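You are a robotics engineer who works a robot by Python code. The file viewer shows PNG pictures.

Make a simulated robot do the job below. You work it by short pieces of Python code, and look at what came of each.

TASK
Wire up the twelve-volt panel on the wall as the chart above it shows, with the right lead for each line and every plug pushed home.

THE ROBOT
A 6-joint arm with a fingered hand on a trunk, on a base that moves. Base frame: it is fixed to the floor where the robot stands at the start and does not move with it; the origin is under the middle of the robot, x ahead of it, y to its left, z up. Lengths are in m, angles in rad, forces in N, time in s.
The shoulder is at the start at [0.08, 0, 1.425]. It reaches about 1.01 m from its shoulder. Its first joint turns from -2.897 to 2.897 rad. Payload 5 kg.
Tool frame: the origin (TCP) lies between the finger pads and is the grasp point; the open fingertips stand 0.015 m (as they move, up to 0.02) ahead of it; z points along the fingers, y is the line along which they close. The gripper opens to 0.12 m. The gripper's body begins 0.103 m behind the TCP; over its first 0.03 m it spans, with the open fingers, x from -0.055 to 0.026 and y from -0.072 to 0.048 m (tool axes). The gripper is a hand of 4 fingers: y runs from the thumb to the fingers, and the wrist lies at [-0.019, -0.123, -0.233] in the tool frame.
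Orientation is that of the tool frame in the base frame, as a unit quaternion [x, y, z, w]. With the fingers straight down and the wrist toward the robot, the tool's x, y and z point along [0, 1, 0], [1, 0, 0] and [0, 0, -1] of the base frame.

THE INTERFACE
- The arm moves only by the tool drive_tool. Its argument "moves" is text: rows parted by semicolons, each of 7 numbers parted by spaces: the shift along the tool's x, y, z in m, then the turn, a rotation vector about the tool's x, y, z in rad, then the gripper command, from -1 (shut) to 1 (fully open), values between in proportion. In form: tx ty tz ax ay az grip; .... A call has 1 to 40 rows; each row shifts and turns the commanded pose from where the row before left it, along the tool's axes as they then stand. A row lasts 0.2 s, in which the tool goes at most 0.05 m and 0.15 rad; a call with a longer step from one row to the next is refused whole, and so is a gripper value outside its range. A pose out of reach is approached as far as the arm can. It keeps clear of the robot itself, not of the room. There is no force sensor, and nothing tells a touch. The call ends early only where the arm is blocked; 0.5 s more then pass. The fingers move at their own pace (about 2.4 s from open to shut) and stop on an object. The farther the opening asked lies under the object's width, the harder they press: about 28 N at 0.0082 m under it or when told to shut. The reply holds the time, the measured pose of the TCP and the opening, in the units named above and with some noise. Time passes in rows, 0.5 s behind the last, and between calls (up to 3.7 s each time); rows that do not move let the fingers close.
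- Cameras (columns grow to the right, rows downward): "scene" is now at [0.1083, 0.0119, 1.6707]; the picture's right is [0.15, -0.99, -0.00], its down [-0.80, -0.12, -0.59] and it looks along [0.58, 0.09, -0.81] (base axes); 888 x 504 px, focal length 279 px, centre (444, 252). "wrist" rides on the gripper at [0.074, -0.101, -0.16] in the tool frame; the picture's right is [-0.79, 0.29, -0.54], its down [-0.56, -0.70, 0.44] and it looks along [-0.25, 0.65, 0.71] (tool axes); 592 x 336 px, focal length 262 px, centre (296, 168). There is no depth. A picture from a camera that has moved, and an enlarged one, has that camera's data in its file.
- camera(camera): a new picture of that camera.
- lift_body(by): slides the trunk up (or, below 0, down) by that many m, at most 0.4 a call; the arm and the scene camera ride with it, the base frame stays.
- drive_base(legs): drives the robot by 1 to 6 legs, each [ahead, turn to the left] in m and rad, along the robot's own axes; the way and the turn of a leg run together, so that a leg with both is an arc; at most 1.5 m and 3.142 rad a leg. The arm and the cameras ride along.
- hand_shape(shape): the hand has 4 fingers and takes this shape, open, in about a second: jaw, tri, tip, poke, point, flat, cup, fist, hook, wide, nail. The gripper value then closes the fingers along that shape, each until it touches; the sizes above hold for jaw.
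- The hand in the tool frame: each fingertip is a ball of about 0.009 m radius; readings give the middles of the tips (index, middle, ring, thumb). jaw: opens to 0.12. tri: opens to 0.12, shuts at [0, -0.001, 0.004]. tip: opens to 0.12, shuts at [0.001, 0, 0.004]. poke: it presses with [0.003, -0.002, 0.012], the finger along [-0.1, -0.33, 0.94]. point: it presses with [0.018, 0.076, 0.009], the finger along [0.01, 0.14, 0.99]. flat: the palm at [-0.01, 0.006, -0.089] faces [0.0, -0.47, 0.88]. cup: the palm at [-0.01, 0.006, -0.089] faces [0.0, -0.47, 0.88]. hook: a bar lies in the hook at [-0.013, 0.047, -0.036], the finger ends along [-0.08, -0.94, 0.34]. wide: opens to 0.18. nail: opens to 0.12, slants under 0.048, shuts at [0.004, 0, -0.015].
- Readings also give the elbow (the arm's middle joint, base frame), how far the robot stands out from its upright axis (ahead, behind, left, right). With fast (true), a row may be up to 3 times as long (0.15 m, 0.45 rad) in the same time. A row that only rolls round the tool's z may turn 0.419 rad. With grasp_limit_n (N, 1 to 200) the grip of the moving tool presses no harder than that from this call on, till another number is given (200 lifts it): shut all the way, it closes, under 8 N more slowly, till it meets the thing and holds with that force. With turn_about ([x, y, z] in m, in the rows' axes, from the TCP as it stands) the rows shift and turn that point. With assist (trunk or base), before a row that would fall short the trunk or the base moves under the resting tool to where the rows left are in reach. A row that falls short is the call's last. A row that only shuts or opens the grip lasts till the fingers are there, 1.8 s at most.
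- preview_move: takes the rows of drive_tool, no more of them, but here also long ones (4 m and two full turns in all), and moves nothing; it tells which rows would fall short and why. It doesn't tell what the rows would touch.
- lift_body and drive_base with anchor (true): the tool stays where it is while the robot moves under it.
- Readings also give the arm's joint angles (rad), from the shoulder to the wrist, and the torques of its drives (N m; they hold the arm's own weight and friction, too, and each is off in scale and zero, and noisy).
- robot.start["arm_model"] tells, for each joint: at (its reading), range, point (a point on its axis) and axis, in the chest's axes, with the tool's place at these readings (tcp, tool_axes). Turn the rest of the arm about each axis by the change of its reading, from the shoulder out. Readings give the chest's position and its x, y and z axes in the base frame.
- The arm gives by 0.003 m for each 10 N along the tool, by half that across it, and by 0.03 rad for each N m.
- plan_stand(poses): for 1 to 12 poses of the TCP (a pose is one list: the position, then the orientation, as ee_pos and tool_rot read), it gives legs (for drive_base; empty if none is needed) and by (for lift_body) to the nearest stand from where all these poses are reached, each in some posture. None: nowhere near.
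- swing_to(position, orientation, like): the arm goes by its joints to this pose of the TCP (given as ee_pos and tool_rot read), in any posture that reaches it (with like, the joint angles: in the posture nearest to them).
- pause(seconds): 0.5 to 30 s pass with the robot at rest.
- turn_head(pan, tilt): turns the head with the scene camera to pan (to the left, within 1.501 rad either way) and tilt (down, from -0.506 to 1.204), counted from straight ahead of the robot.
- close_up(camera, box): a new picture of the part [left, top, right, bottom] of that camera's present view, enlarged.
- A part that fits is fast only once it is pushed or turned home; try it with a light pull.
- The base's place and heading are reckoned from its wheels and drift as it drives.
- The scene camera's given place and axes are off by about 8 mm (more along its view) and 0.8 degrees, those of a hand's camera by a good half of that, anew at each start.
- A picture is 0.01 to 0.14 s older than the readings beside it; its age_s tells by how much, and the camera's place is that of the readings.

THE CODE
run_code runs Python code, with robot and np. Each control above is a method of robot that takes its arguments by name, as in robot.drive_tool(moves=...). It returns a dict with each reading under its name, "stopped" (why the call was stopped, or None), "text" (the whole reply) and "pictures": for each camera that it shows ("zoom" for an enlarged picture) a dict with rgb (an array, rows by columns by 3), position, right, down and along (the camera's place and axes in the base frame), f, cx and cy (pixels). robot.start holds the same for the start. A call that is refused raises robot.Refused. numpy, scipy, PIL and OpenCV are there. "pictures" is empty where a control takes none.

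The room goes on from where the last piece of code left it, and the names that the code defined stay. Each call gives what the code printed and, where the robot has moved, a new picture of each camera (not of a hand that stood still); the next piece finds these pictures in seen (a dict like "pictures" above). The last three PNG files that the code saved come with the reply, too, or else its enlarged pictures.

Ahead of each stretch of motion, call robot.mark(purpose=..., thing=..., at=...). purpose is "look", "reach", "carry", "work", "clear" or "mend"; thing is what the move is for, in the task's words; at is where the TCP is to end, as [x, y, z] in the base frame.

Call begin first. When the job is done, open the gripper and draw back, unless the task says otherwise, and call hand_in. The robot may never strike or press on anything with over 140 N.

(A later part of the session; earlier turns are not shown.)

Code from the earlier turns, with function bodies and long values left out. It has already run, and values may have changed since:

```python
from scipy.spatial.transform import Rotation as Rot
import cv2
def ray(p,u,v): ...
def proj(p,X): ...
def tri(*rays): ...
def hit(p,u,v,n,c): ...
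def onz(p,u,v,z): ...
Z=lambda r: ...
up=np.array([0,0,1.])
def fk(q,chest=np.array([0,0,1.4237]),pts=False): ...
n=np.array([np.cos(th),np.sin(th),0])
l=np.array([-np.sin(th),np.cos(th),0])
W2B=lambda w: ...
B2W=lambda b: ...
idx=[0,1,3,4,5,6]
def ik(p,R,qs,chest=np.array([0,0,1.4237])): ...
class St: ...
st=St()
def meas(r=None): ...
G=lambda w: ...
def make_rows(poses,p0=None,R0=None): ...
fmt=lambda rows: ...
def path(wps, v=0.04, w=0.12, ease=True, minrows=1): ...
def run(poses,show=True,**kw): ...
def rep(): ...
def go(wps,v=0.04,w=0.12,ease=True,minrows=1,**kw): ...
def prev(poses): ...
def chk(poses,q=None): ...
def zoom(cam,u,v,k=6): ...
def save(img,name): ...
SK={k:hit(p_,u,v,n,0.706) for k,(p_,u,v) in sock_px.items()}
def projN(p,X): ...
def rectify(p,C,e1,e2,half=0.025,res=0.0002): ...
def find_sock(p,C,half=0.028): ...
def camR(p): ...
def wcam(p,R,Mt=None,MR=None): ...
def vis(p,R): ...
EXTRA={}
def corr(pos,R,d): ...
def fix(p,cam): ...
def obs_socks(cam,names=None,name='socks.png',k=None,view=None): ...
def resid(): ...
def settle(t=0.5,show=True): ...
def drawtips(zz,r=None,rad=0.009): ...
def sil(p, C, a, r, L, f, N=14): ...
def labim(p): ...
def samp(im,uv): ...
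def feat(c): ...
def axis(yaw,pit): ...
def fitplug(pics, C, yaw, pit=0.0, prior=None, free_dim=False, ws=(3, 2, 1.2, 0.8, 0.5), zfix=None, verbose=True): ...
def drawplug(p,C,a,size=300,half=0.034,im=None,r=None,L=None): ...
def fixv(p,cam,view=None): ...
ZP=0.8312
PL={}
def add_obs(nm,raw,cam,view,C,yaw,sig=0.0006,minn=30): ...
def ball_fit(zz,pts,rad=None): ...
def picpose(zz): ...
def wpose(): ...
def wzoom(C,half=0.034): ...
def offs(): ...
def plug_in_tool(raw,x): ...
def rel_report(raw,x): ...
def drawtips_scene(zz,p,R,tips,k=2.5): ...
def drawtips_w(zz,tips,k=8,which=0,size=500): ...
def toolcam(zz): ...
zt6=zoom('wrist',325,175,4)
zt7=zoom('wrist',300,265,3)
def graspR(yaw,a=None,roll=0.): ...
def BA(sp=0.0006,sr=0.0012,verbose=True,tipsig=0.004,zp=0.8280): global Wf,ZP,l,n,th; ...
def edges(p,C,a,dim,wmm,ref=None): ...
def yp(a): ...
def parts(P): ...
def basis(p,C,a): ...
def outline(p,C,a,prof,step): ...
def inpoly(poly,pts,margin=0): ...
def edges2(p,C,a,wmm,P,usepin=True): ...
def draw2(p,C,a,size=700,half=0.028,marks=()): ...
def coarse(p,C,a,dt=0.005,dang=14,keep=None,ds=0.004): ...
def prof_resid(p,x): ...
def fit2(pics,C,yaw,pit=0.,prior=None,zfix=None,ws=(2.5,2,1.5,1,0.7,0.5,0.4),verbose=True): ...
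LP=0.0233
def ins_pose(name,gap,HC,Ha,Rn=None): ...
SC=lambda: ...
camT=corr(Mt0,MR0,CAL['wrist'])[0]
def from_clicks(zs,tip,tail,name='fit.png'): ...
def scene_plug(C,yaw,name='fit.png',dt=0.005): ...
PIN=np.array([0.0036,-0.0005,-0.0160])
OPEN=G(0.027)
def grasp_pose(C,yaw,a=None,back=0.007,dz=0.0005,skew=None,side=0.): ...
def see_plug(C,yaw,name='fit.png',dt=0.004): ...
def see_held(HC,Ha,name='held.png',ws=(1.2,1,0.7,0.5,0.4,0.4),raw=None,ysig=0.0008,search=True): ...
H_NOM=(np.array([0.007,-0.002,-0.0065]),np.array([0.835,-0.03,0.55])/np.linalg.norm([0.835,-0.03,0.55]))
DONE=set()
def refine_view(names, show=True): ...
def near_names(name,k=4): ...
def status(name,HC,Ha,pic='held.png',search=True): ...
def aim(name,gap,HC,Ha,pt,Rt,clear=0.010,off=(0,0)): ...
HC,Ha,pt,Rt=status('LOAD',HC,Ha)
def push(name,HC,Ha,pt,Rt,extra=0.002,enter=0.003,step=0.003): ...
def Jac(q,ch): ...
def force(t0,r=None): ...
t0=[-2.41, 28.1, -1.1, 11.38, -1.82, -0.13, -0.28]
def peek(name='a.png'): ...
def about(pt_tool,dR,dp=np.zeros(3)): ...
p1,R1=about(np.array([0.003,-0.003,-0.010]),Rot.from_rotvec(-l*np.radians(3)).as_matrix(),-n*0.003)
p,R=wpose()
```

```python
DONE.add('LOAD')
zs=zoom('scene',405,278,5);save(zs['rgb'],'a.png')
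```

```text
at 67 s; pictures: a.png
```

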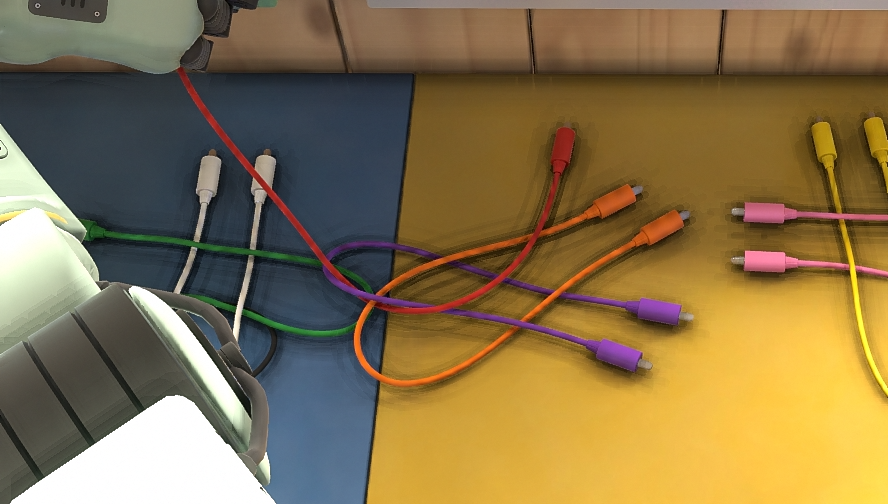

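```python
CUR={}
for k,a_,b_ in [('red2',(567,122),(558,176)),('orange1',(642,189),(590,212)),('orange2',(690,215),(636,241)),('purple1',(693,318),(628,306)),('purple2',(651,366),(587,345))]:
    print(k,end=' ');CUR[k]=from_clicks(zs,a_,b_,None)
def feas(C,yaws,zs_=(1.30,1.424,1.50,1.555)):
    for yw in yaws:
        R=graspR(np.radians(yw));p=C-R@PIN;out=[]
        for cz in zs_:
            for s in ([0,.3,0,1.2,-.8,-1.6,2.5],[0,.3,0,1.2,-.5,-1.6,-2.7],[0,.3,0,1.2,2.4,1.6,0],[0,.3,0,1.2,-2.6,1.6,0]):
                q,e=ik(p,R,np.array(s,float),np.array([0,0,cz]))
                if e<1e-3 and not any(o[0]==cz and np.abs(o[1]-q).max()<0.05 for o in out): out.append((cz,q))
        print(yw,'wrist',B2W(p+R@np.array([-0.019,-0.123,-0.233])).round(2),'cam',B2W(p+R@camT).round(2),[(cz,q[[3,4,5,6]].round(2).tolist()) for cz,q in out])
feas(CUR['orange2'][:3],[-30,-40,-50,-60])
feas(CUR['purple2'][:3],[-50,-60,-70,-80,-95,-110])
save(zoom('scene',410,287,6)['rgb'],'a.png')
```

```text
red2 W [0.7009 0.0528 0.8281] yaw -7.4 pit -0.0 n [(49, 9)] med 0.25 sd [0.5 0.2 0. ] [1.1 0.1] dr -0.10
orange1 W [0.6553 0.0146 0.8281] yaw -59.2 pit -0.0 n [(55, 15)] med 0.14 sd [0.3 0.3 0. ] [1.1 0.1] dr 0.01
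orange2 W [ 0.6336 -0.019   0.8281] yaw -56.9 pit -0.0 n [(57, 14)] med 0.20 sd [0.3 0.3 0. ] [1.  0.1] dr 0.03
purple1 W [ 0.5673 -0.0162  0.8281] yaw -101.4 pit 0.0 n [(59, 16)] med 0.12 sd [0.2 0.3 0. ] [1.  0.1] dr 0.06
purple2 W [0.5349 0.011  0.8281] yaw -111.0 pit -0.0 n [(61, 17)] med 0.12 sd [0.2 0.3 0. ] [0.9 0.1] dr 0.04
-30 wrist [0.57 0.16 0.99] cam [0.66 0.08 0.98] [(1.3, [1.48, -0.9, -1.91, 2.34]), (1.3, [1.48, 2.24, 1.91, -0.8]), (1.424, [1.11, -0.84, -1.67, 2.63]), (1.424, [1.11, 2.3, 1.67, -0.51]), (1.5, [0.72, -0.84, -1.47, 2.85]), (1.5, [0.72, 2.3, 1.47, -0.29])]
-40 wrist [0.6  0.17 0.99] cam [0.68 0.07 0.98] [(1.3, [1.35, -0.89, -2.01, 2.5]), (1.3, [1.35, 2.25, 2.01, -0.65]), (1.424, [0.94, -0.8, -1.75, 2.8]), (1.424, [0.94, 2.35, 1.75, -0.35]), (1.5, [0.26, 2.35, 1.43, -0.03])]
-50 wrist [0.64 0.17 0.99] cam [0.69 0.06 0.98] [(1.424, [0.72, -0.73, -1.79, 2.98]), (1.424, [0.72, 2.41, 1.79, -0.16])]
-60 wrist [0.67 0.17 0.99] cam [0.71 0.05 0.98] [(1.424, [0.21, 2.52, 1.68, 0.11])]
-50 wrist [0.54 0.2  0.99] cam [0.59 0.09 0.98] [(1.424, [1.19, -0.72, -2.01, 2.94]), (1.424, [1.19, 2.42, 2.01, -0.2]), (1.5, [0.83, 2.48, 1.79, -0.01])]
-60 wrist [0.57 0.2  0.99] cam [0.61 0.08 0.98] [(1.5, [0.61, -0.57, -1.79, -2.99]), (1.5, [0.61, 2.57, 1.8, 0.15])]
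-70 wrist [0.6  0.19 0.99] cam [0.62 0.07 0.98] []
-80 wrist [0.63 0.17 0.99] cam [0.63 0.05 0.98] []
-95 wrist [0.67 0.14 0.99] cam [0.64 0.03 0.98] [(1.424, [0.4, -0.25, -2.0, -2.59])]
-110 wrist [0.7  0.1  0.99] cam [0.64 0.   0.98] []
at 67 s; pictures: a.png
```

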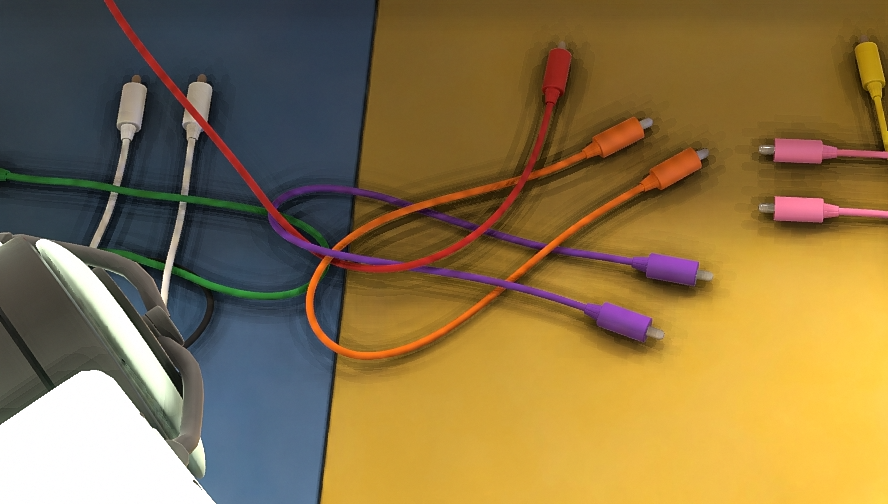

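```python
q=toolcam(zt6)
for xx in(-0.001,-0.003):
    print('mid PIP pin',hit(q,605/1.7,237/1.7,[1,0,0],xx),'mid DIP pin',hit(q,546/1.7,478/1.7,[1,0,0],xx),'DIP end',hit(q,492/1.7,545/1.7,[1,0,0],xx),'PIP corner',hit(q,556/1.7,312/1.7,[1,0,0],xx))
print('idx DIP pin',hit(q,402/1.7,217/1.7,[1,0,0],0.016),'idx DIP corner',hit(q,362/1.7,283/1.7,[1,0,0],0.016))
q=toolcam(zt7);print('thumb IP pin',hit(q,384/1.7,328/1.7,[1,0,0],0.016),'housing low',hit(q,335/1.7,395/1.7,[1,0,0],0.016))
P,R=wpose();uv=proj(SC(),P);zk=zoom('scene',*uv,6);save(cv2.resize(zk['rgb'][100:420,250:650],None,fx=2.2,fy=2.2,interpolation=cv2.INTER_CUBIC),'a.png')
```

```text
mid PIP pin [-0.001   0.0315 -0.0422] mid DIP pin [-0.001  -0.0005 -0.0425] DIP end [-0.001  -0.0057 -0.0361] PIP corner [-0.001   0.024  -0.0364]
mid PIP pin [-0.003   0.0351 -0.0389] mid DIP pin [-0.003   0.0022 -0.0392] DIP end [-0.003  -0.0031 -0.0327] PIP corner [-0.003   0.0274 -0.033 ]
idx DIP pin [ 0.016   0.0293 -0.0292] idx DIP corner [ 0.016   0.0219 -0.0251]
thumb IP pin [ 0.016  -0.0534 -0.0361] housing low [ 0.016  -0.0593 -0.0302]
at 67 s; pictures: a.png
```

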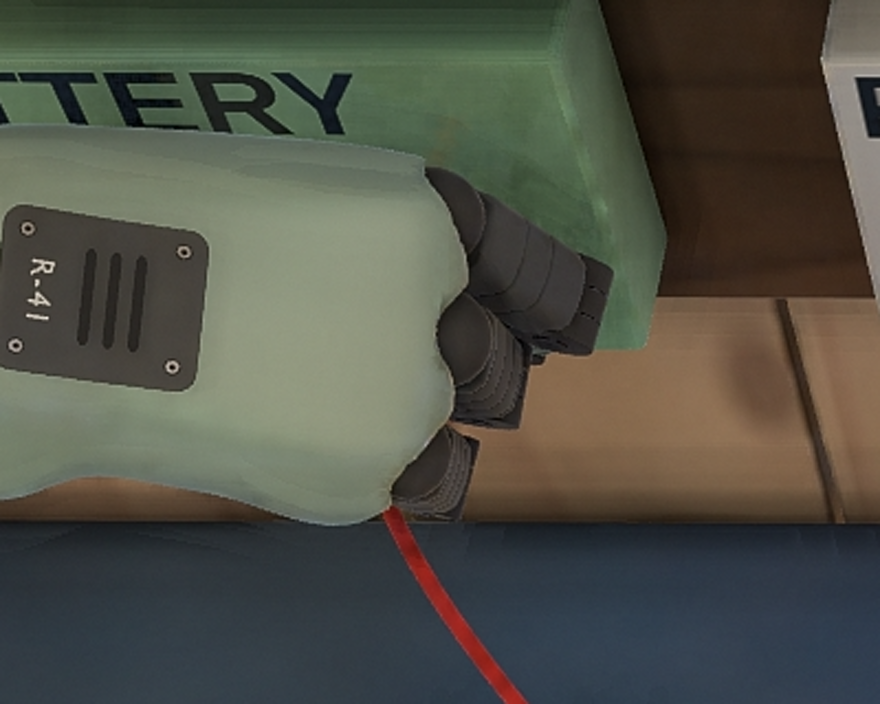

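```python
SPH={'idx':([0.004,0.0225,-0.0155],8.7),'idxm':([0.004,0.031,-0.021],9),'idxD':([0.004,0.040,-0.027],9.5),'thb':([0.0025,-0.0235,-0.016],10.7),'thbm':([0.003,-0.036,-0.023],11),'thbI':([0.003,-0.052,-0.033],12),
'midD':([-0.012,0.001,-0.041],9.5),'midm':([-0.012,0.017,-0.0405],9.5),'midP':([-0.012,0.033,-0.040],9.5),'rngD':([-0.034,-0.003,-0.051],9.5),'rngm':([-0.034,0.012,-0.051],9.5),'rngP':([-0.034,0.027,-0.051],9.5)}
for k in PL:
    if k not in CUR and k!='red1': CUR[k]=np.r_[EXTRA[k],PL[k][3],0,0]
def clear(p,R,skip=(),wide=0.):
    out=[]
    for k,x in CUR.items():
        if k in skip or np.linalg.norm(x[:3]-p)>0.15: continue
        a=axis(x[3],0);S=np.arange(-0.024,0.0235,0.001);rad=np.where(S<-0.014,np.interp(S,[-0.024,-0.014],[3,4.5]),np.where(S>0.014,2.8,7.15));X=x[:3]+np.outer(S,a)
        for nm,(c_,r_) in SPH.items():
            c_=np.array(c_)+[0,(wide/2 if nm[:3]=='idx' else -wide/2 if nm[:3]=='thb' else 0),0]
            D=p+R@c_-X;ax_=D@a;rr=np.linalg.norm(D-np.outer(ax_,a),axis=1)*1000
            d=(np.hypot(np.maximum(rr-rad,0),ax_*1000)-r_).min()
            if d<3: out.append((k,nm,round(float(d),1)))
    return out
x=CUR['red2']
for sd_ in (0,0.012):
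    print(sd_,clear(*grasp_pose(x[:3],x[3],dz=0.0035,side=sd_),skip=['red2']))
print(clear(*grasp_pose(x[:3],x[3],dz=0.009),skip=[]))
def release(name):
    robot.mark(purpose='clear',thing='plug in '+name,at=(st.p+up*0.03-n*0.03).round(3).tolist())
    run([(st.p+n*0.0025,st.R,st.g)],show=False);run([(st.p,st.R,OPEN)],show=False)
    print(st.r['opening'])
release('BATTERY LOAD')
pg,Rg=grasp_pose(x[:3],x[3])
ps=path([(st.p+up*0.03-n*0.022,st.R,OPEN),(W2B([0.655,0.17,0.975]),Rg,OPEN),(pg+up*0.06-n*0.012+l*0.004,Rg,OPEN),(pg+up*0.022,Rg,OPEN)],v=0.035)
run(ps[:3],show=False)
robot.mark(purpose='reach',thing='red lead, second plug',at=pg.round(3).tolist())
run(ps[3:]);settle(0.5)
x,raw=see_plug(x[:3],x[3]);rel_report(raw,x)
```

```text
0 [('orange1', 'rngm', -1.1), ('orange1', 'rngP', -5.0)]
0.012 [('orange1', 'rngP', -1.8)]
[('orange1', 'rngP', 0.1)]
0.0284
t 73.0 W [0.6984 0.0535 0.8346] err mm [-1.8  0.  -0.8] rot err [0.0026 0.0003 0.0007] open 0.0284 q [-0.52  0.3   0.    1.29 -0.82 -1.34  2.2 ] chestz 1.4249
t 73.5 W [0.6984 0.0535 0.8346] err mm [-1.8  0.  -0.8] rot err [0.0026 0.0003 0.0007] open 0.0284 q [-0.52  0.3   0.    1.29 -0.82 -1.34  2.2 ] chestz 1.4249
W [0.7012 0.0528 0.8281] yaw -8.0 pit -0.0 n [(70, 21)] med 0.24 sd [0.1 0.1 0. ] [0.4 0.1] dr -0.02
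tip 0 fwd/left/up mm [ -3.4 -24.8  21.6]
tip 3 fwd/left/up mm [-13.7  22.2  21.5]
at 74 s; pictures: scene, wrist, fit.png
```

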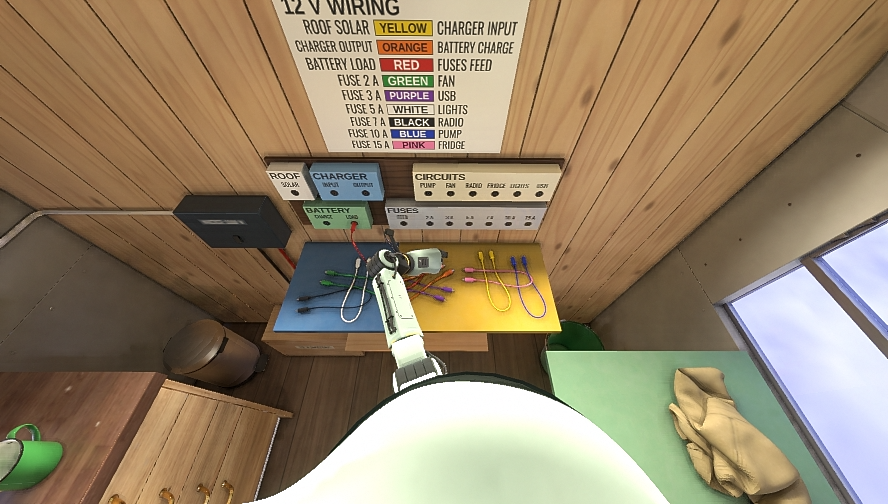

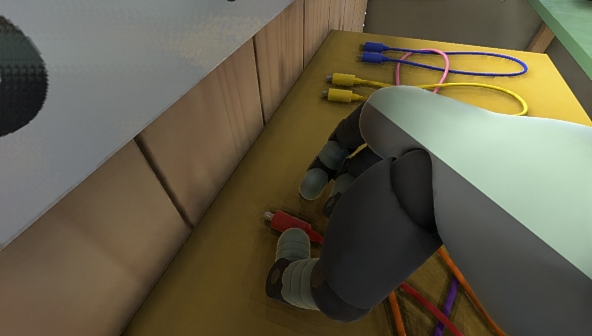

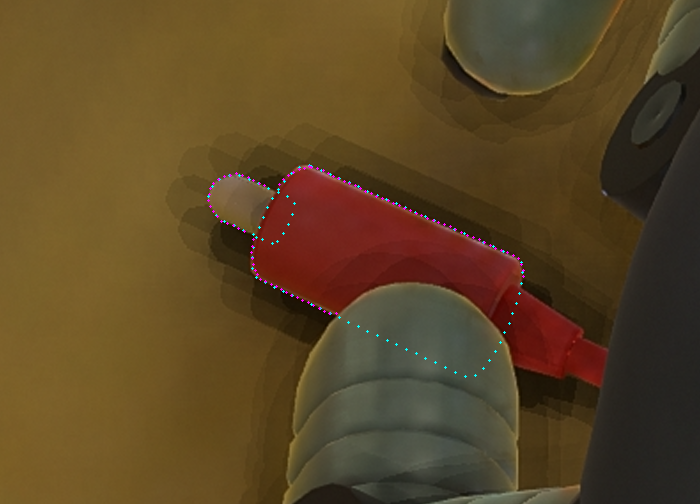

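```python
def land(x,side=0.,skew=None,back=0.007,dzs=0.009,a=None,side0=0.,op=None):
    op=OPEN if op is None else op;w=[]
    pg,Rg=grasp_pose(x[:3],x[3],side=side,skew=skew,back=back,a=a)
    if side!=side0:
        w+=[(grasp_pose(x[:3],x[3],dz=dzs,skew=skew,back=back,a=a,side=side0)[0],Rg,op),(grasp_pose(x[:3],x[3],dz=0.003,side=side,skew=skew,back=back,a=a)[0],Rg,op)]
    go(w+[(pg,Rg,op)],v=0.009,ease=False)
    p,R=wpose();print('pinch height over plug axis %.1f'%(((p+R@PIN)[2]-ZP)*1000),st.r['joint torques'])
def close_lift(lift=0.022,dv=np.zeros(3),f=7):
    run([(st.p,st.R,-1.0)],grasp_limit_n=f,show=False)
    go([(st.p+up*lift+dv,st.R,-1)],v=0.008,ease=False);ft=st.r['fingertips'];print(ft[0],ft[3])
land(x,side=0.015,skew=np.radians(13),back=0.006)
x,raw=see_plug(x[:3]+l*0.009,x[3],dt=0.007);rel_report(raw,x)
```

```text
t 74.7 W [0.7017 0.0685 0.8213] err mm [-1.9 -0.1  7.9] rot err [-0.0199  0.01   -0.002 ] open 0.0285 q [-0.55  0.33  0.    1.2  -0.84 -1.3   2.22] chestz 1.4244
pinch height over plug axis 8.4 [-2.62, 13.67, -1.46, 6.08, 0.97, -0.27, -0.19]
W [0.7072 0.0576 0.8281] yaw -13.8 pit 0.0 n [(95, 19)] med 0.22 sd [0.1 0.  0. ] [0.3 0.1] dr 0.02
tip 0 fwd/left/up mm [ -3.7 -14.1   8.2]
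tip 3 fwd/left/up mm [-20.5  30.9   7.1]
at 75 s; pictures: scene, wrist, fit.png
```

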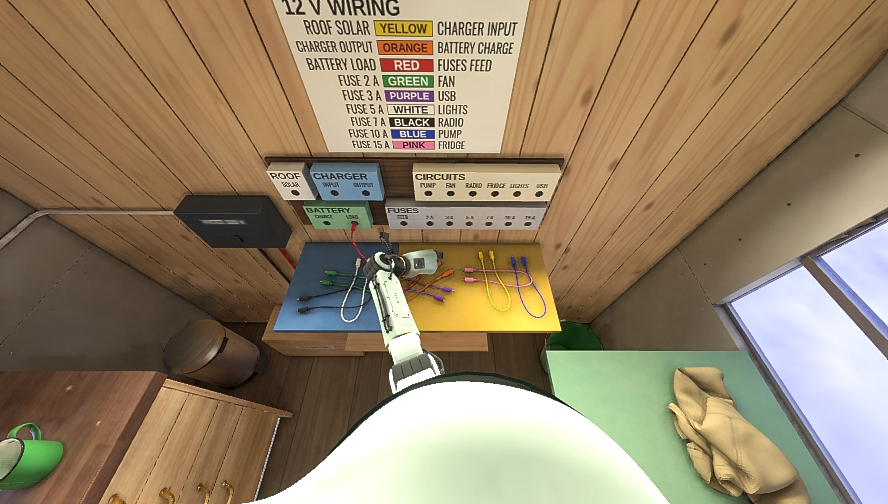

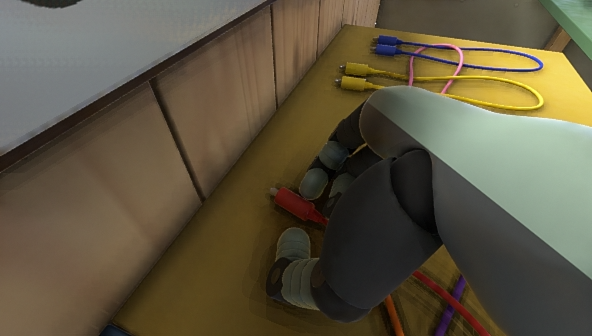

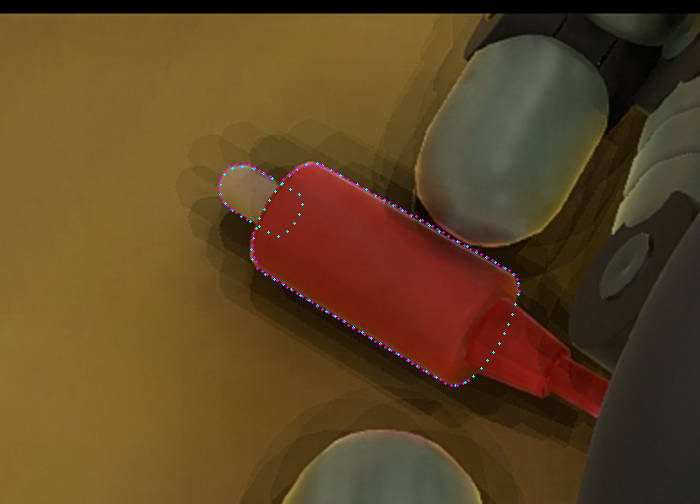

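```python
def contact(t0,r=None):
    r=r or st.r;q=np.array(r['joint angles']);ch=np.array(r['chest position']);p,R,P=fk(q,ch,pts=True);Jv=[];Jw=[]
    for i in idx:
        dq=np.zeros(7);dq[i]=1e-5;p2,R2=fk(q+dq,ch);Jv.append((p2+R2@PIN-p-R@PIN)/1e-5);Jw.append(Rot.from_matrix(R2@R.T).as_rotvec()/1e-5)
    Jv,Jw=np.array(Jv),np.array(Jw);dt=(np.array(r['joint torques'])-np.array(t0))[idx];w=1/np.array([1,1.2,1,0.25,0.2,0.15])
    A=np.c_[Jv@up,Jw@np.cross(n,up),Jw@np.cross(l,up)];s=np.linalg.lstsq(A*w[:,None],dt*w,rcond=None)[0]
    return s[0],s[1]/s[0],s[2]/s[0]
print(contact([-2.5,21.5,0,11.6,-1.6,0.1,-0.3]))
save(zoom('scene',425,275,6)['rgb'],'a.png')
```

```text
(np.float64(-14.148941415824188), np.float64(-0.036191278435755744), np.float64(-0.035976455593825216))
at 75 s; pictures: a.png
```

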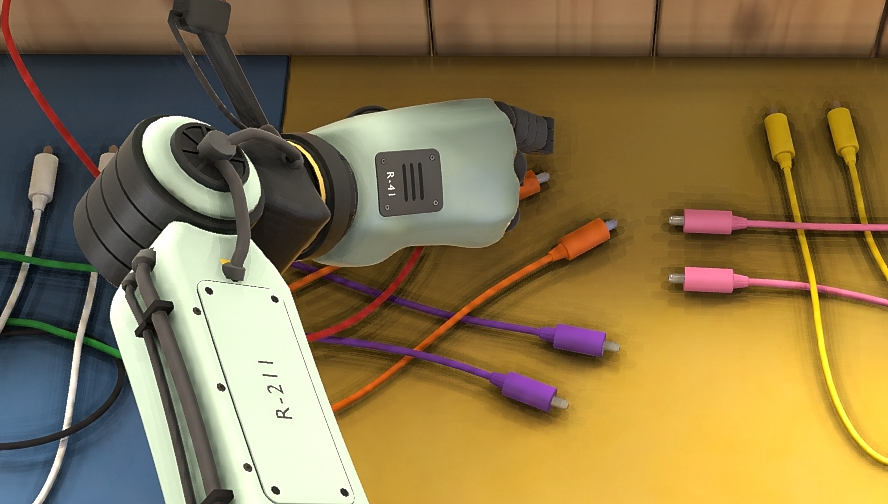

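```python
CUR['orange1']=np.r_[W2B([0.667,0.027,ZP]),np.radians(-65),0,0]
Rn=graspR(np.radians(-3),np.radians(33));c0=st.p+st.R@PIN
c1=c0+up*0.0095+n*0.003;c2=c1+l*0.012+n*0.004;c3=c2-up*0.0085+l*0.004
print(clear(c3+up*0.003-Rn@PIN,Rn,['red2']),B2W(c3-Rn@PIN+Rn@camT))
go([(c1-st.R@PIN,st.R,OPEN),(c2-Rn@PIN,Rn,OPEN),(c3-Rn@PIN,Rn,OPEN)],v=0.008,w=0.07,ease=False)
p,R=wpose();print('pinch height over plug axis %.1f'%(((p+R@PIN)[2]-ZP)*1000),st.r['joint torques'],contact([-2.5,21.8,0,11.6,-1.6,0.1,-0.3]))
x,raw=see_plug(x[:3]+l*0.015,x[3],dt=0.007);rel_report(raw,x)
```

```text
[] [0.688  0.1837 0.9861]
t 76.2 W [0.7114 0.0831 0.8186] err mm [ 1.4 -0.6  4.4] rot err [-0.0058  0.0021  0.0052] open 0.0285 q [-0.58  0.45  0.    1.03 -0.84 -1.4   2.36] chestz 1.4246
pinch height over plug axis 6.2 [-2.62, 17.52, -1.21, 7.62, 0.26, -0.58, -0.24] (np.float64(-8.088730984026189), np.float64(0.025062154786295178), np.float64(-0.055824343327751436))
W [0.7128 0.0733 0.8281] yaw -14.4 pit -0.0 n [(91, 22)] med 0.23 sd [0.1 0.1 0. ] [0.3 0.1] dr -0.03
tip 0 fwd/left/up mm [ -4.9 -14.6   5.6]
tip 3 fwd/left/up mm [-16.   32.2   5.2]
at 76 s; pictures: scene, wrist, fit.png
```

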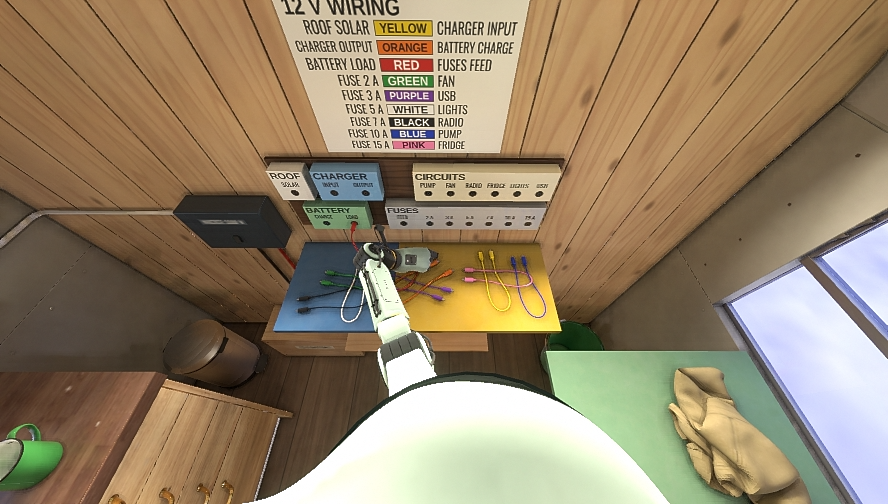

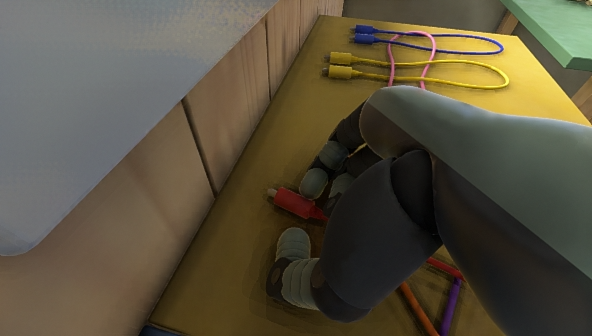

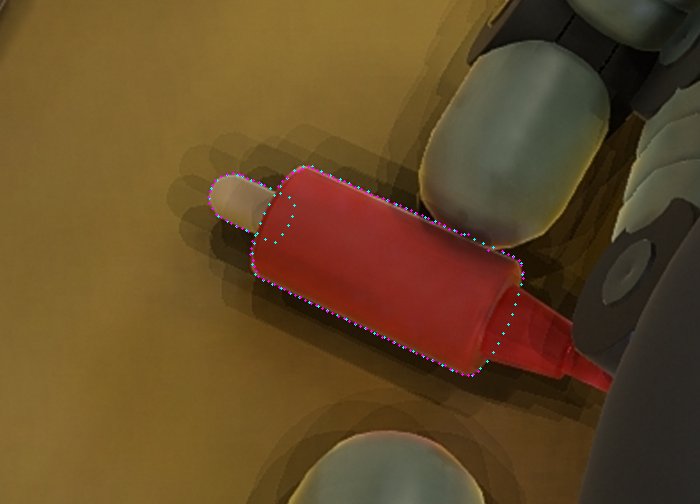

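```python
robot.mark(purpose='carry',thing='red lead to FUSES FEED',at=ins_pose('FEED',-0.0092,*H_NOM)[0].round(3).tolist())
close_lift(0.024,-n*0.005)
HC,Ha=see_held(*H_NOM)
```

```text
t 79.5 W [0.7043 0.0828 0.8365] err mm [-0.7 -0.9 -1.7] rot err [0.0049 0.001  0.0042] open 0.0094 q [-0.58  0.41  0.    1.15 -0.83 -1.45  2.31] chestz 1.4237
[0.0052, 0.0163, -0.0146] [0.0027, -0.0119, -0.0171]
W [0.7067 0.0835 0.8521] yaw -4.7 pit -3.8 n [(49, 22)] med 0.21 sd [0.4 0.7 1.2] [0.8 1.2] dr -0.29
HC [  9.6  -1.9 -10.5] tilt 36.7 skew 1.9 pin [28.3 -1.1  3.5] ym 3.2 cam clear 44
at 79 s; pictures: scene, wrist, held.png
```

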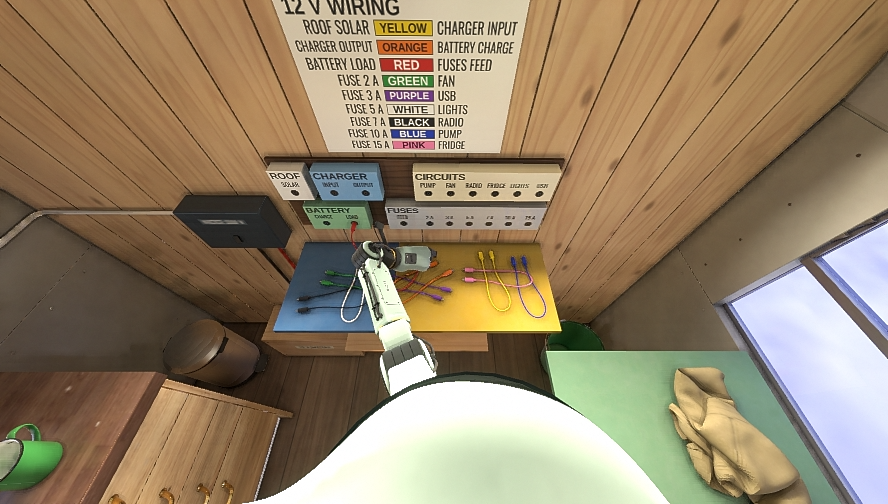

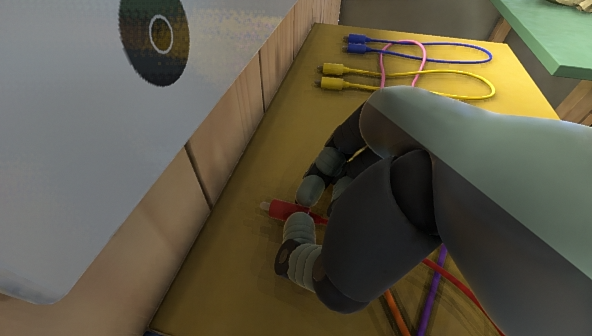

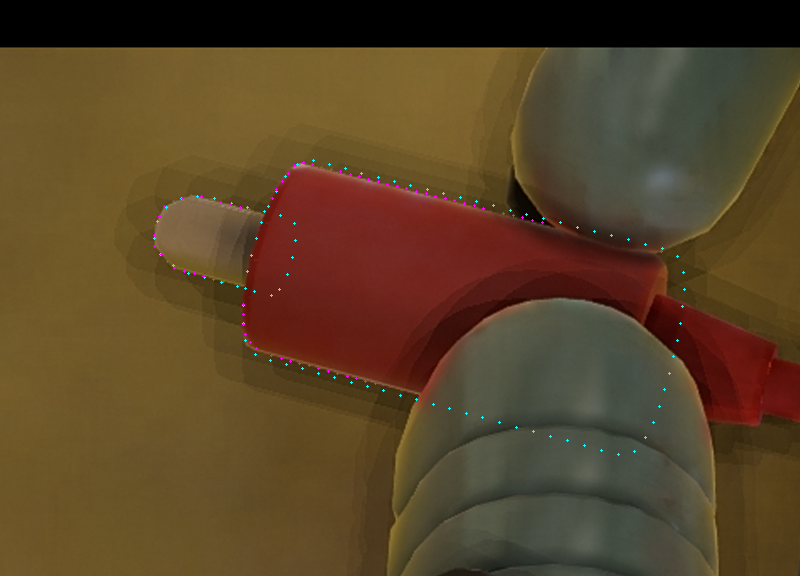

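```python
def see_held(HC,Ha,name='held.png',ws=(1.2,1,0.7,0.5,0.4,0.4),raw=None,ysig=0.001,search=True,dang=14):
    if raw is None:
        q=toolcam(dict(f=261.6,cx=296.,cy=168.));raw=zoom('wrist',*proj(q,HC+Ha*0.004),6)
    p=fix(raw,'wrist');p['front']=True;p['tol']=0.6;P,R=picpose(raw);ft=np.array(st.r['fingertips']);ym=(ft[0,1]-0.0087+ft[3,1]+0.0107)/2-0.0014
    los=(HC-camT)/np.linalg.norm(HC-camT);HC=HC+np.array([0,1,0])*(ym-(HC+Ha*((PIN-HC)@Ha))[1])*(1 if search else 0)
    C,a=P+R@HC,R@Ha;sd_=np.sign(basis(p,C,a)[2]@R[:,1]);sp=float((PIN-HC)@Ha)
    p['keep']=lambda m,uv:~((m[:,2]*sd_<0.0)&(np.abs(m[:,0]-sp)<0.0125))&~((m[:,2]*sd_>0.0065)&(np.abs(m[:,0]-sp)<0.005)&(m[:,0]>-0.0133))
    def prior(C,a):
        h=R.T@(C-P);b=R.T@a;s=(PIN-h)@b
        return [((h+b*s)[1]-ym)/ysig]
    if search:
        C,a=coarse(p,C,a,keep=p['keep'],ds=0.007,dang=dang)
        d=R@los;C=C-d*prior(C,a)[0]*ysig/los[1]
    x=fit2([p],C,*yp(a),ws=ws,prior=prior)
    HC,Ha=plug_in_tool(raw,x)
    print('HC',(HC*1000).round(1),'tilt %.1f skew %.1f'%(np.degrees(np.arctan2(Ha[2],Ha[0])),np.degrees(np.arcsin(Ha[1]))),'pin',((HC+Ha*LP)*1000).round(1),'ym %.1f'%(ym*1000),'s %.1f'%((PIN-HC)@Ha*1000),'cam clear %.0f'%(-((camT-HC)@Ha-0.014+0.013)*1000))
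    if name: save(draw2(p,x[:3],axis(x[3],x[4]),800),name)
    st.lastfit=p
    return HC,Ha
HC,Ha=see_held(*H_NOM,'fit.png')
pi_,Ri=ins_pose('FEED',0.010,HC,Ha,graspR(0,np.radians(34)))
Rm=graspR(0,np.radians(34))
go([(W2B([0.672,0.10,0.885]),Rm,-1),(pi_-n*0.014-up*0.012,Rm,-1),(pi_,Rm,-1)],v=0.025,grasp_limit_n=12)
settle(0.6);print(st.r['fingertips'],st.r['joint torques'])
HC,Ha,pt,Rt=status('FEED',HC,Ha)
```

```text
W [0.7084 0.0792 0.8455] yaw -3.2 pit -1.7 n [(52, 23)] med 0.31 sd [0.3 0.5 0.8] [0.9 1.3] dr -0.20
HC [ 7.7  2.3 -3.8] tilt 34.7 skew 0.5 pin [26.8  2.5  9.4] ym 1.8 s -10.3 cam clear 38
t 81.5 W [0.6875 0.1316 0.9795] err mm [0.9 0.4 0.9] rot err [-0.0001 -0.0006 -0.0012] open 0.009 q [-0.68  0.43  0.    1.53 -0.86 -1.74  2.05] chestz 1.4237
t 82.2 W [0.6871 0.1315 0.9796] err mm [0.4 0.3 1. ] rot err [ 0.0005 -0.0013 -0.0029] open 0.009 q [-0.68  0.42  0.    1.53 -0.86 -1.74  2.05] chestz 1.4237
[[0.0049, 0.0146, -0.0153], [-0.0103, -0.003, -0.068], [-0.0323, -0.0064, -0.0768], [0.0027, -0.0119, -0.0171]] [-2.3, 21.83, -1.63, 11.33, -1.77, 0.33, -0.27]
sockets [('FEED', np.float64(0.8)), ('2A', np.float64(1.5)), ('3A', np.float64(1.0))] shift [ 0.  -0.9 -1. ] vs cmd [-0.9 -1.2 -0.7]
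W [0.69   0.1285 0.9867] yaw 0.4 pit 3.9 n [(59, 24)] med 0.25 sd [0.3 0.4 0.7] [0.9 1.3] dr -0.17
HC [ 7.9  2.4 -4. ] tilt 30.1 skew -0.5 pin [28.   2.2  7.7] ym 0.9 s -9.7 cam clear 23
PIN vs FEED fwd/left/up mm [-10.8  -1.2   1. ] yaw 0.3 pitch 3.9
at 82 s; pictures: scene, wrist, fit.png, held.png
```

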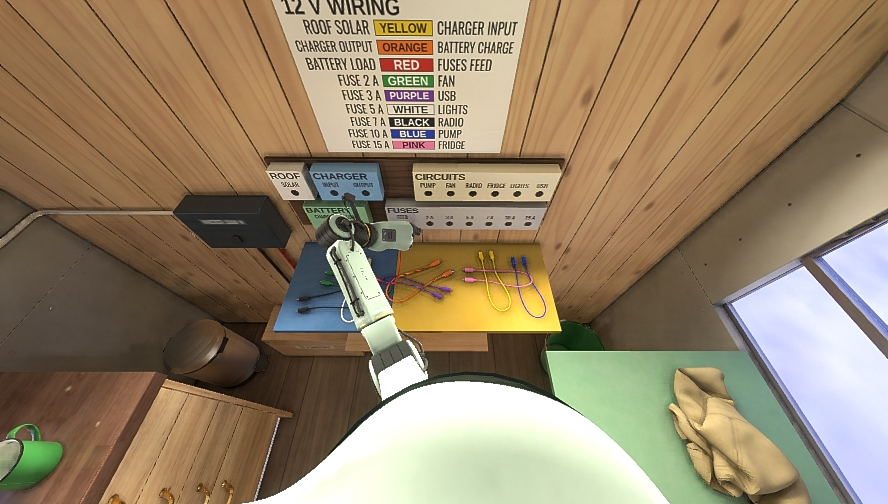

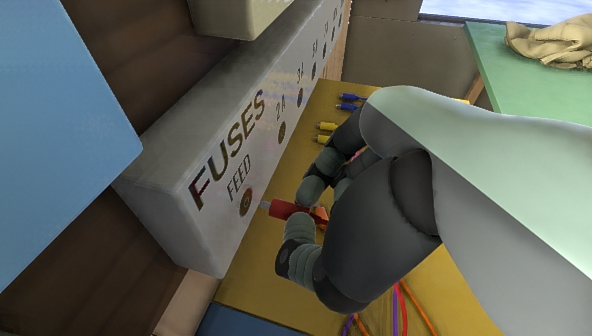

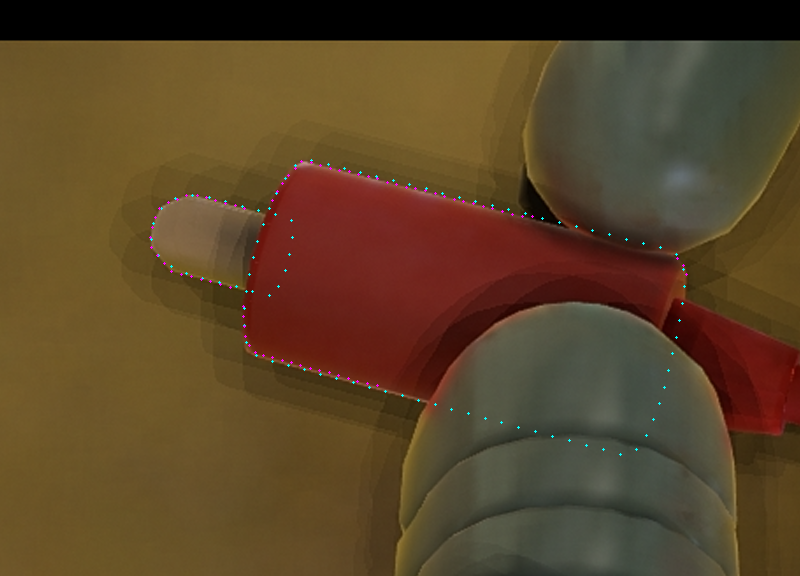

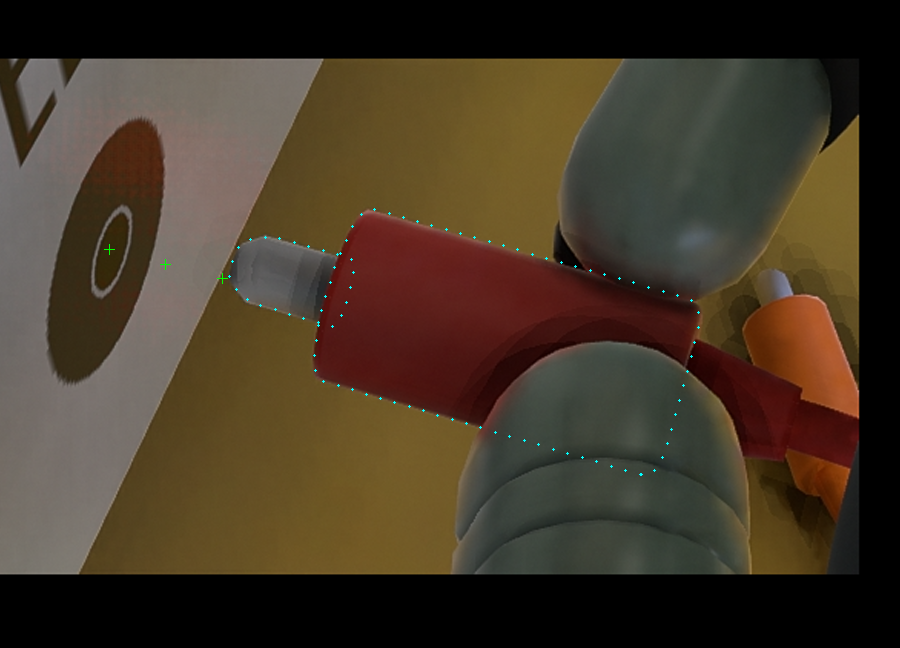

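```python
p1,R1=aim('FEED',0.0025,HC,Ha,pt,Rt,clear=0.014)
go([(p1,R1,-1)],v=0.004,w=0.04);settle(0.5);t0=st.r['joint torques']
HC,Ha,pt,Rt=status('FEED',HC,Ha,search=False)
```

```text
left over misalignment 0.0 deg
t 83.2 W [0.6922 0.1326 0.9804] err mm [-2.2  0.1  1. ] rot err [ 0.0006 -0.004   0.0057] open 0.009 q [-0.66  0.48  0.    1.48 -0.83 -1.78  2.01] chestz 1.4237
t 83.7 W [0.6921 0.133  0.9806] err mm [-2.3  0.4  1.2] rot err [ 0.0006 -0.004   0.0057] open 0.009 q [-0.66  0.47  0.    1.48 -0.83 -1.78  2.01] chestz 1.4237
sockets [('FEED', np.float64(1.4)), ('2A', np.float64(1.7)), ('3A', np.float64(0.8))] shift [-0.2 -0.2 -1.5] vs cmd [-2.  -0.7 -0.2]
W [0.6976 0.1294 0.9878] yaw 0.1 pit -0.1 n [(57, 24)] med 0.32 sd [0.2 0.4 0.7] [0.8 1.3] dr -0.15
HC [ 7.8  2.5 -3.7] tilt 30.3 skew -0.2 pin [27.9  2.4  8.1] ym 0.9 s -9.8 cam clear 25
PIN vs FEED fwd/left/up mm [-3.5  0.4  0.2] yaw 0.1 pitch -0.1
at 84 s; pictures: scene, wrist, held.png
```

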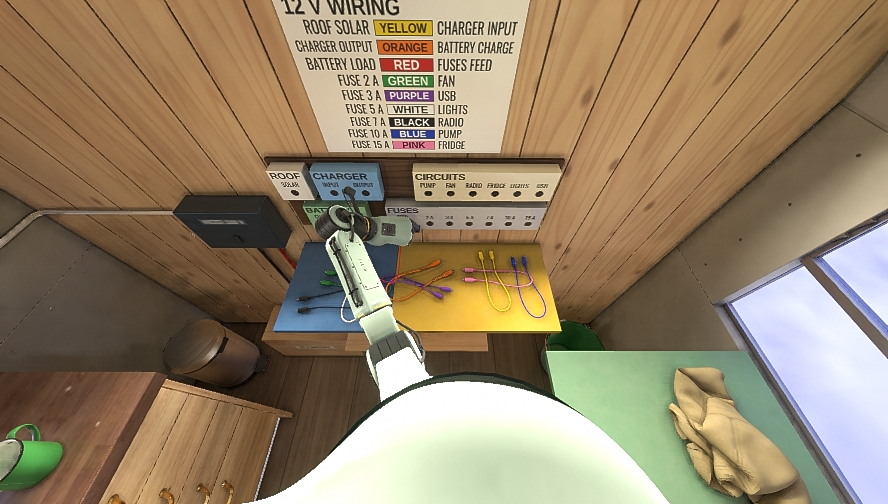

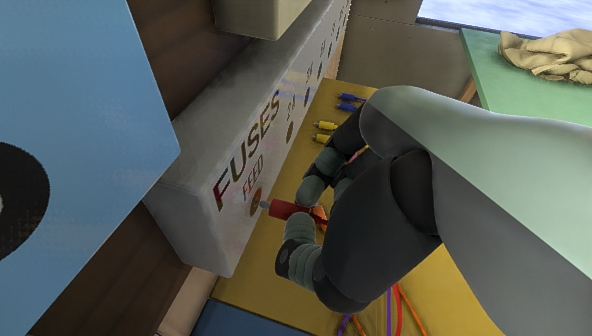

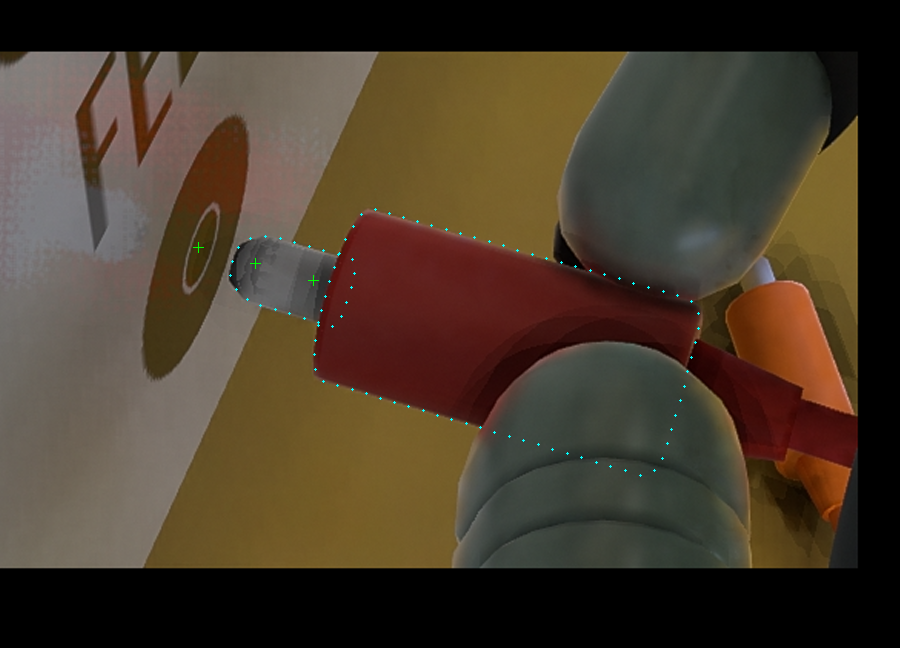

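```python
def insert(name,HC,Ha,pt,Rt,extra=0.006,enter=0.005,label=''):
    pin=pt+Rt@(HC+Ha*LP);sp=float((PIN-HC)@Ha)+0.003;pinch=pt+Rt@(HC+Ha*sp)
    d1=SK[name]+n*enter-pin;d2=SK[name]-n*(0.0141-sp)+n*extra-pinch;p0=st.p.copy()
    robot.mark(purpose='work',thing='push %s plug home in %s'%(label,name),at=(p0+d2).round(3).tolist())
    go([(p0+d1,st.R,-1)],v=0.003,ease=False,show=False);F=force(t0);print('entered',F,(B2W(meas()[0]-st.p)*1000).round(1));r1=peek('b.png')
    st.home=p0+d2
    return F
def press(f=28):
    go([(st.home,st.R,-1)],v=0.0025,ease=False,grasp_limit_n=f,show=False);print('pressed',force(t0),(B2W(meas()[0]-st.p)*1000).round(1),st.r['fingertips'][0],st.r['fingertips'][3]);peek('a.png')
F=insert('FEED',HC,Ha,pt,Rt,label='red')
if F[0]<5: press()
```

```text
entered [ 3.4 -0.5 -0.6] [-1.   0.2 -1.5]
pressed [11.   0.4  0.7] [-6.3 -0.3 -0.8] [0.0048, 0.0165, -0.014] [0.0011, -0.0107, -0.0161]
at 86 s; pictures: scene, wrist, b.png, a.png
```

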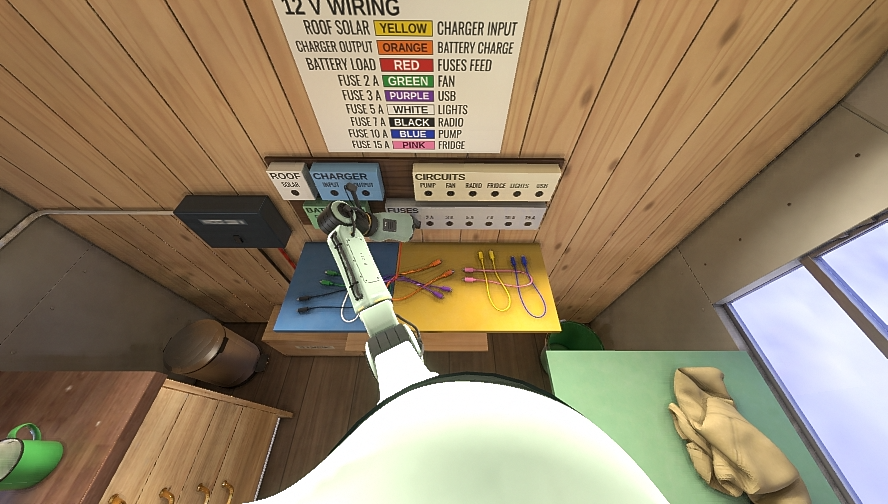

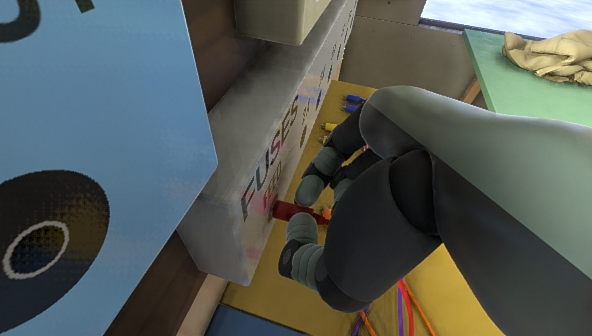

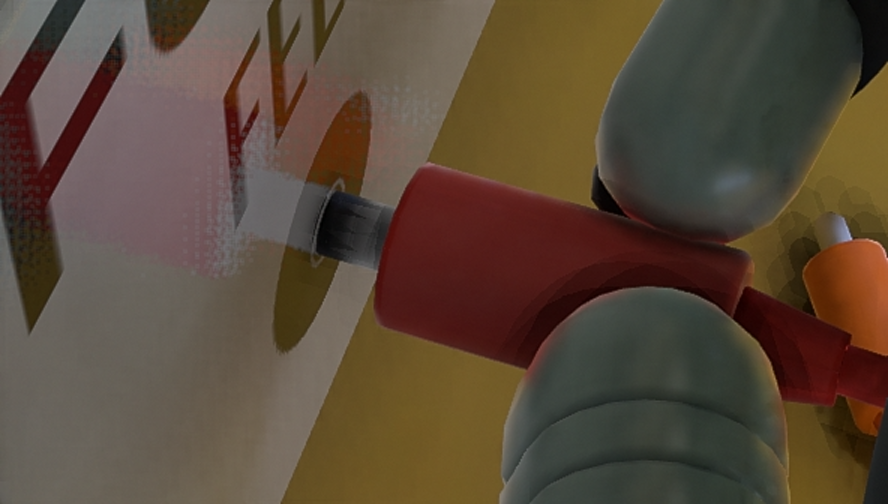

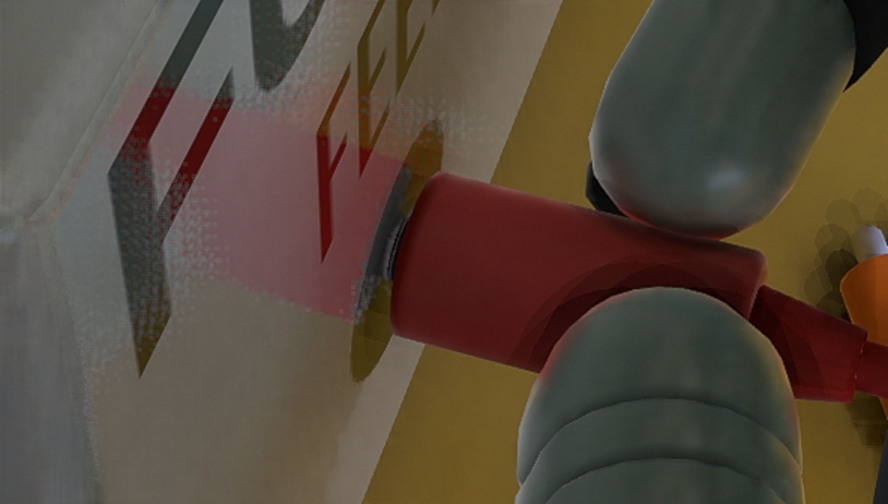

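```python
st.home=st.p+n*0.003;press()
```

```text
pressed [12.3  1.3  3.4] [-7.  -0.8 -1.1] [0.0048, 0.0165, -0.014] [0.0011, -0.0107, -0.0161]
at 87 s; pictures: scene, wrist, a.png
```

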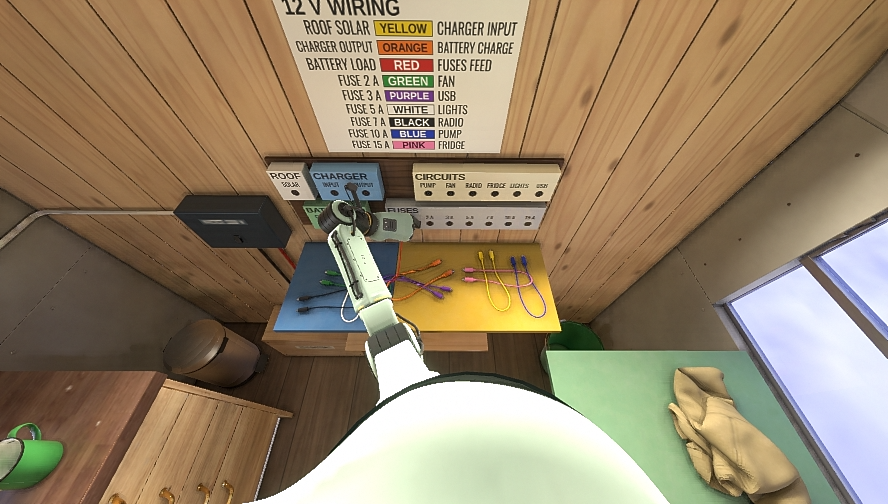

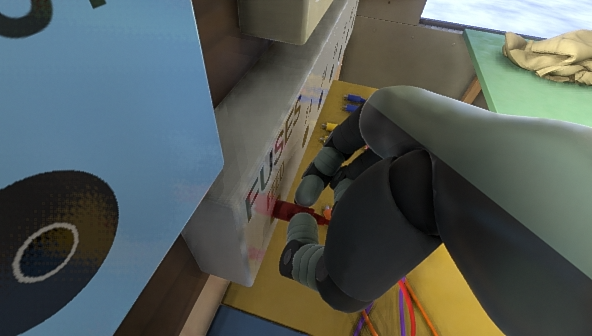

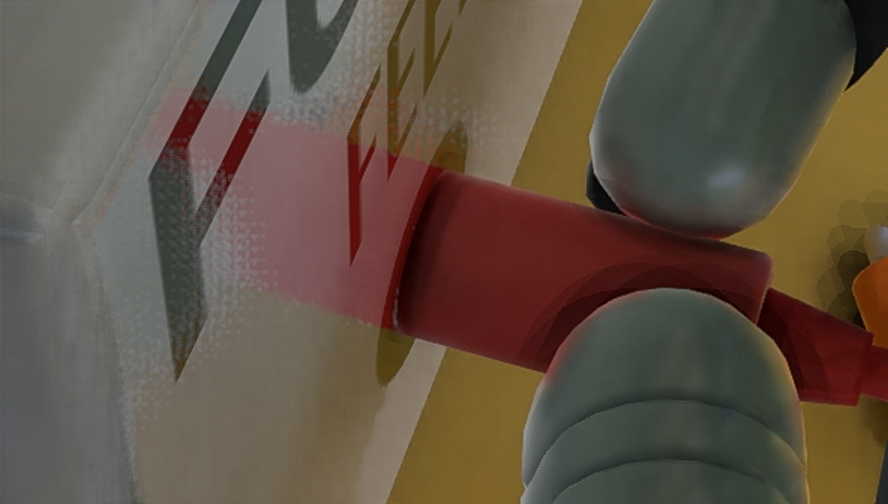

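```python
def pull():
    e=B2W(meas()[0]-st.p)[0]
    go([(st.p+n*(e-0.0015),st.R,-1)],v=0.004,ease=False,show=False);print('pull',force(t0),(B2W(meas()[0]-st.p)*1000).round(1));peek('b.png')
pull();DONE.add('FEED');CUR.pop('red2')
zs=zoom('scene',420,280,6);save(zs['rgb'],'a.png')
```

```text
pull [0.  0.5 3.1] [ 1.4 -0.2 -0.3]
at 88 s; pictures: scene, wrist, b.png, a.png
```

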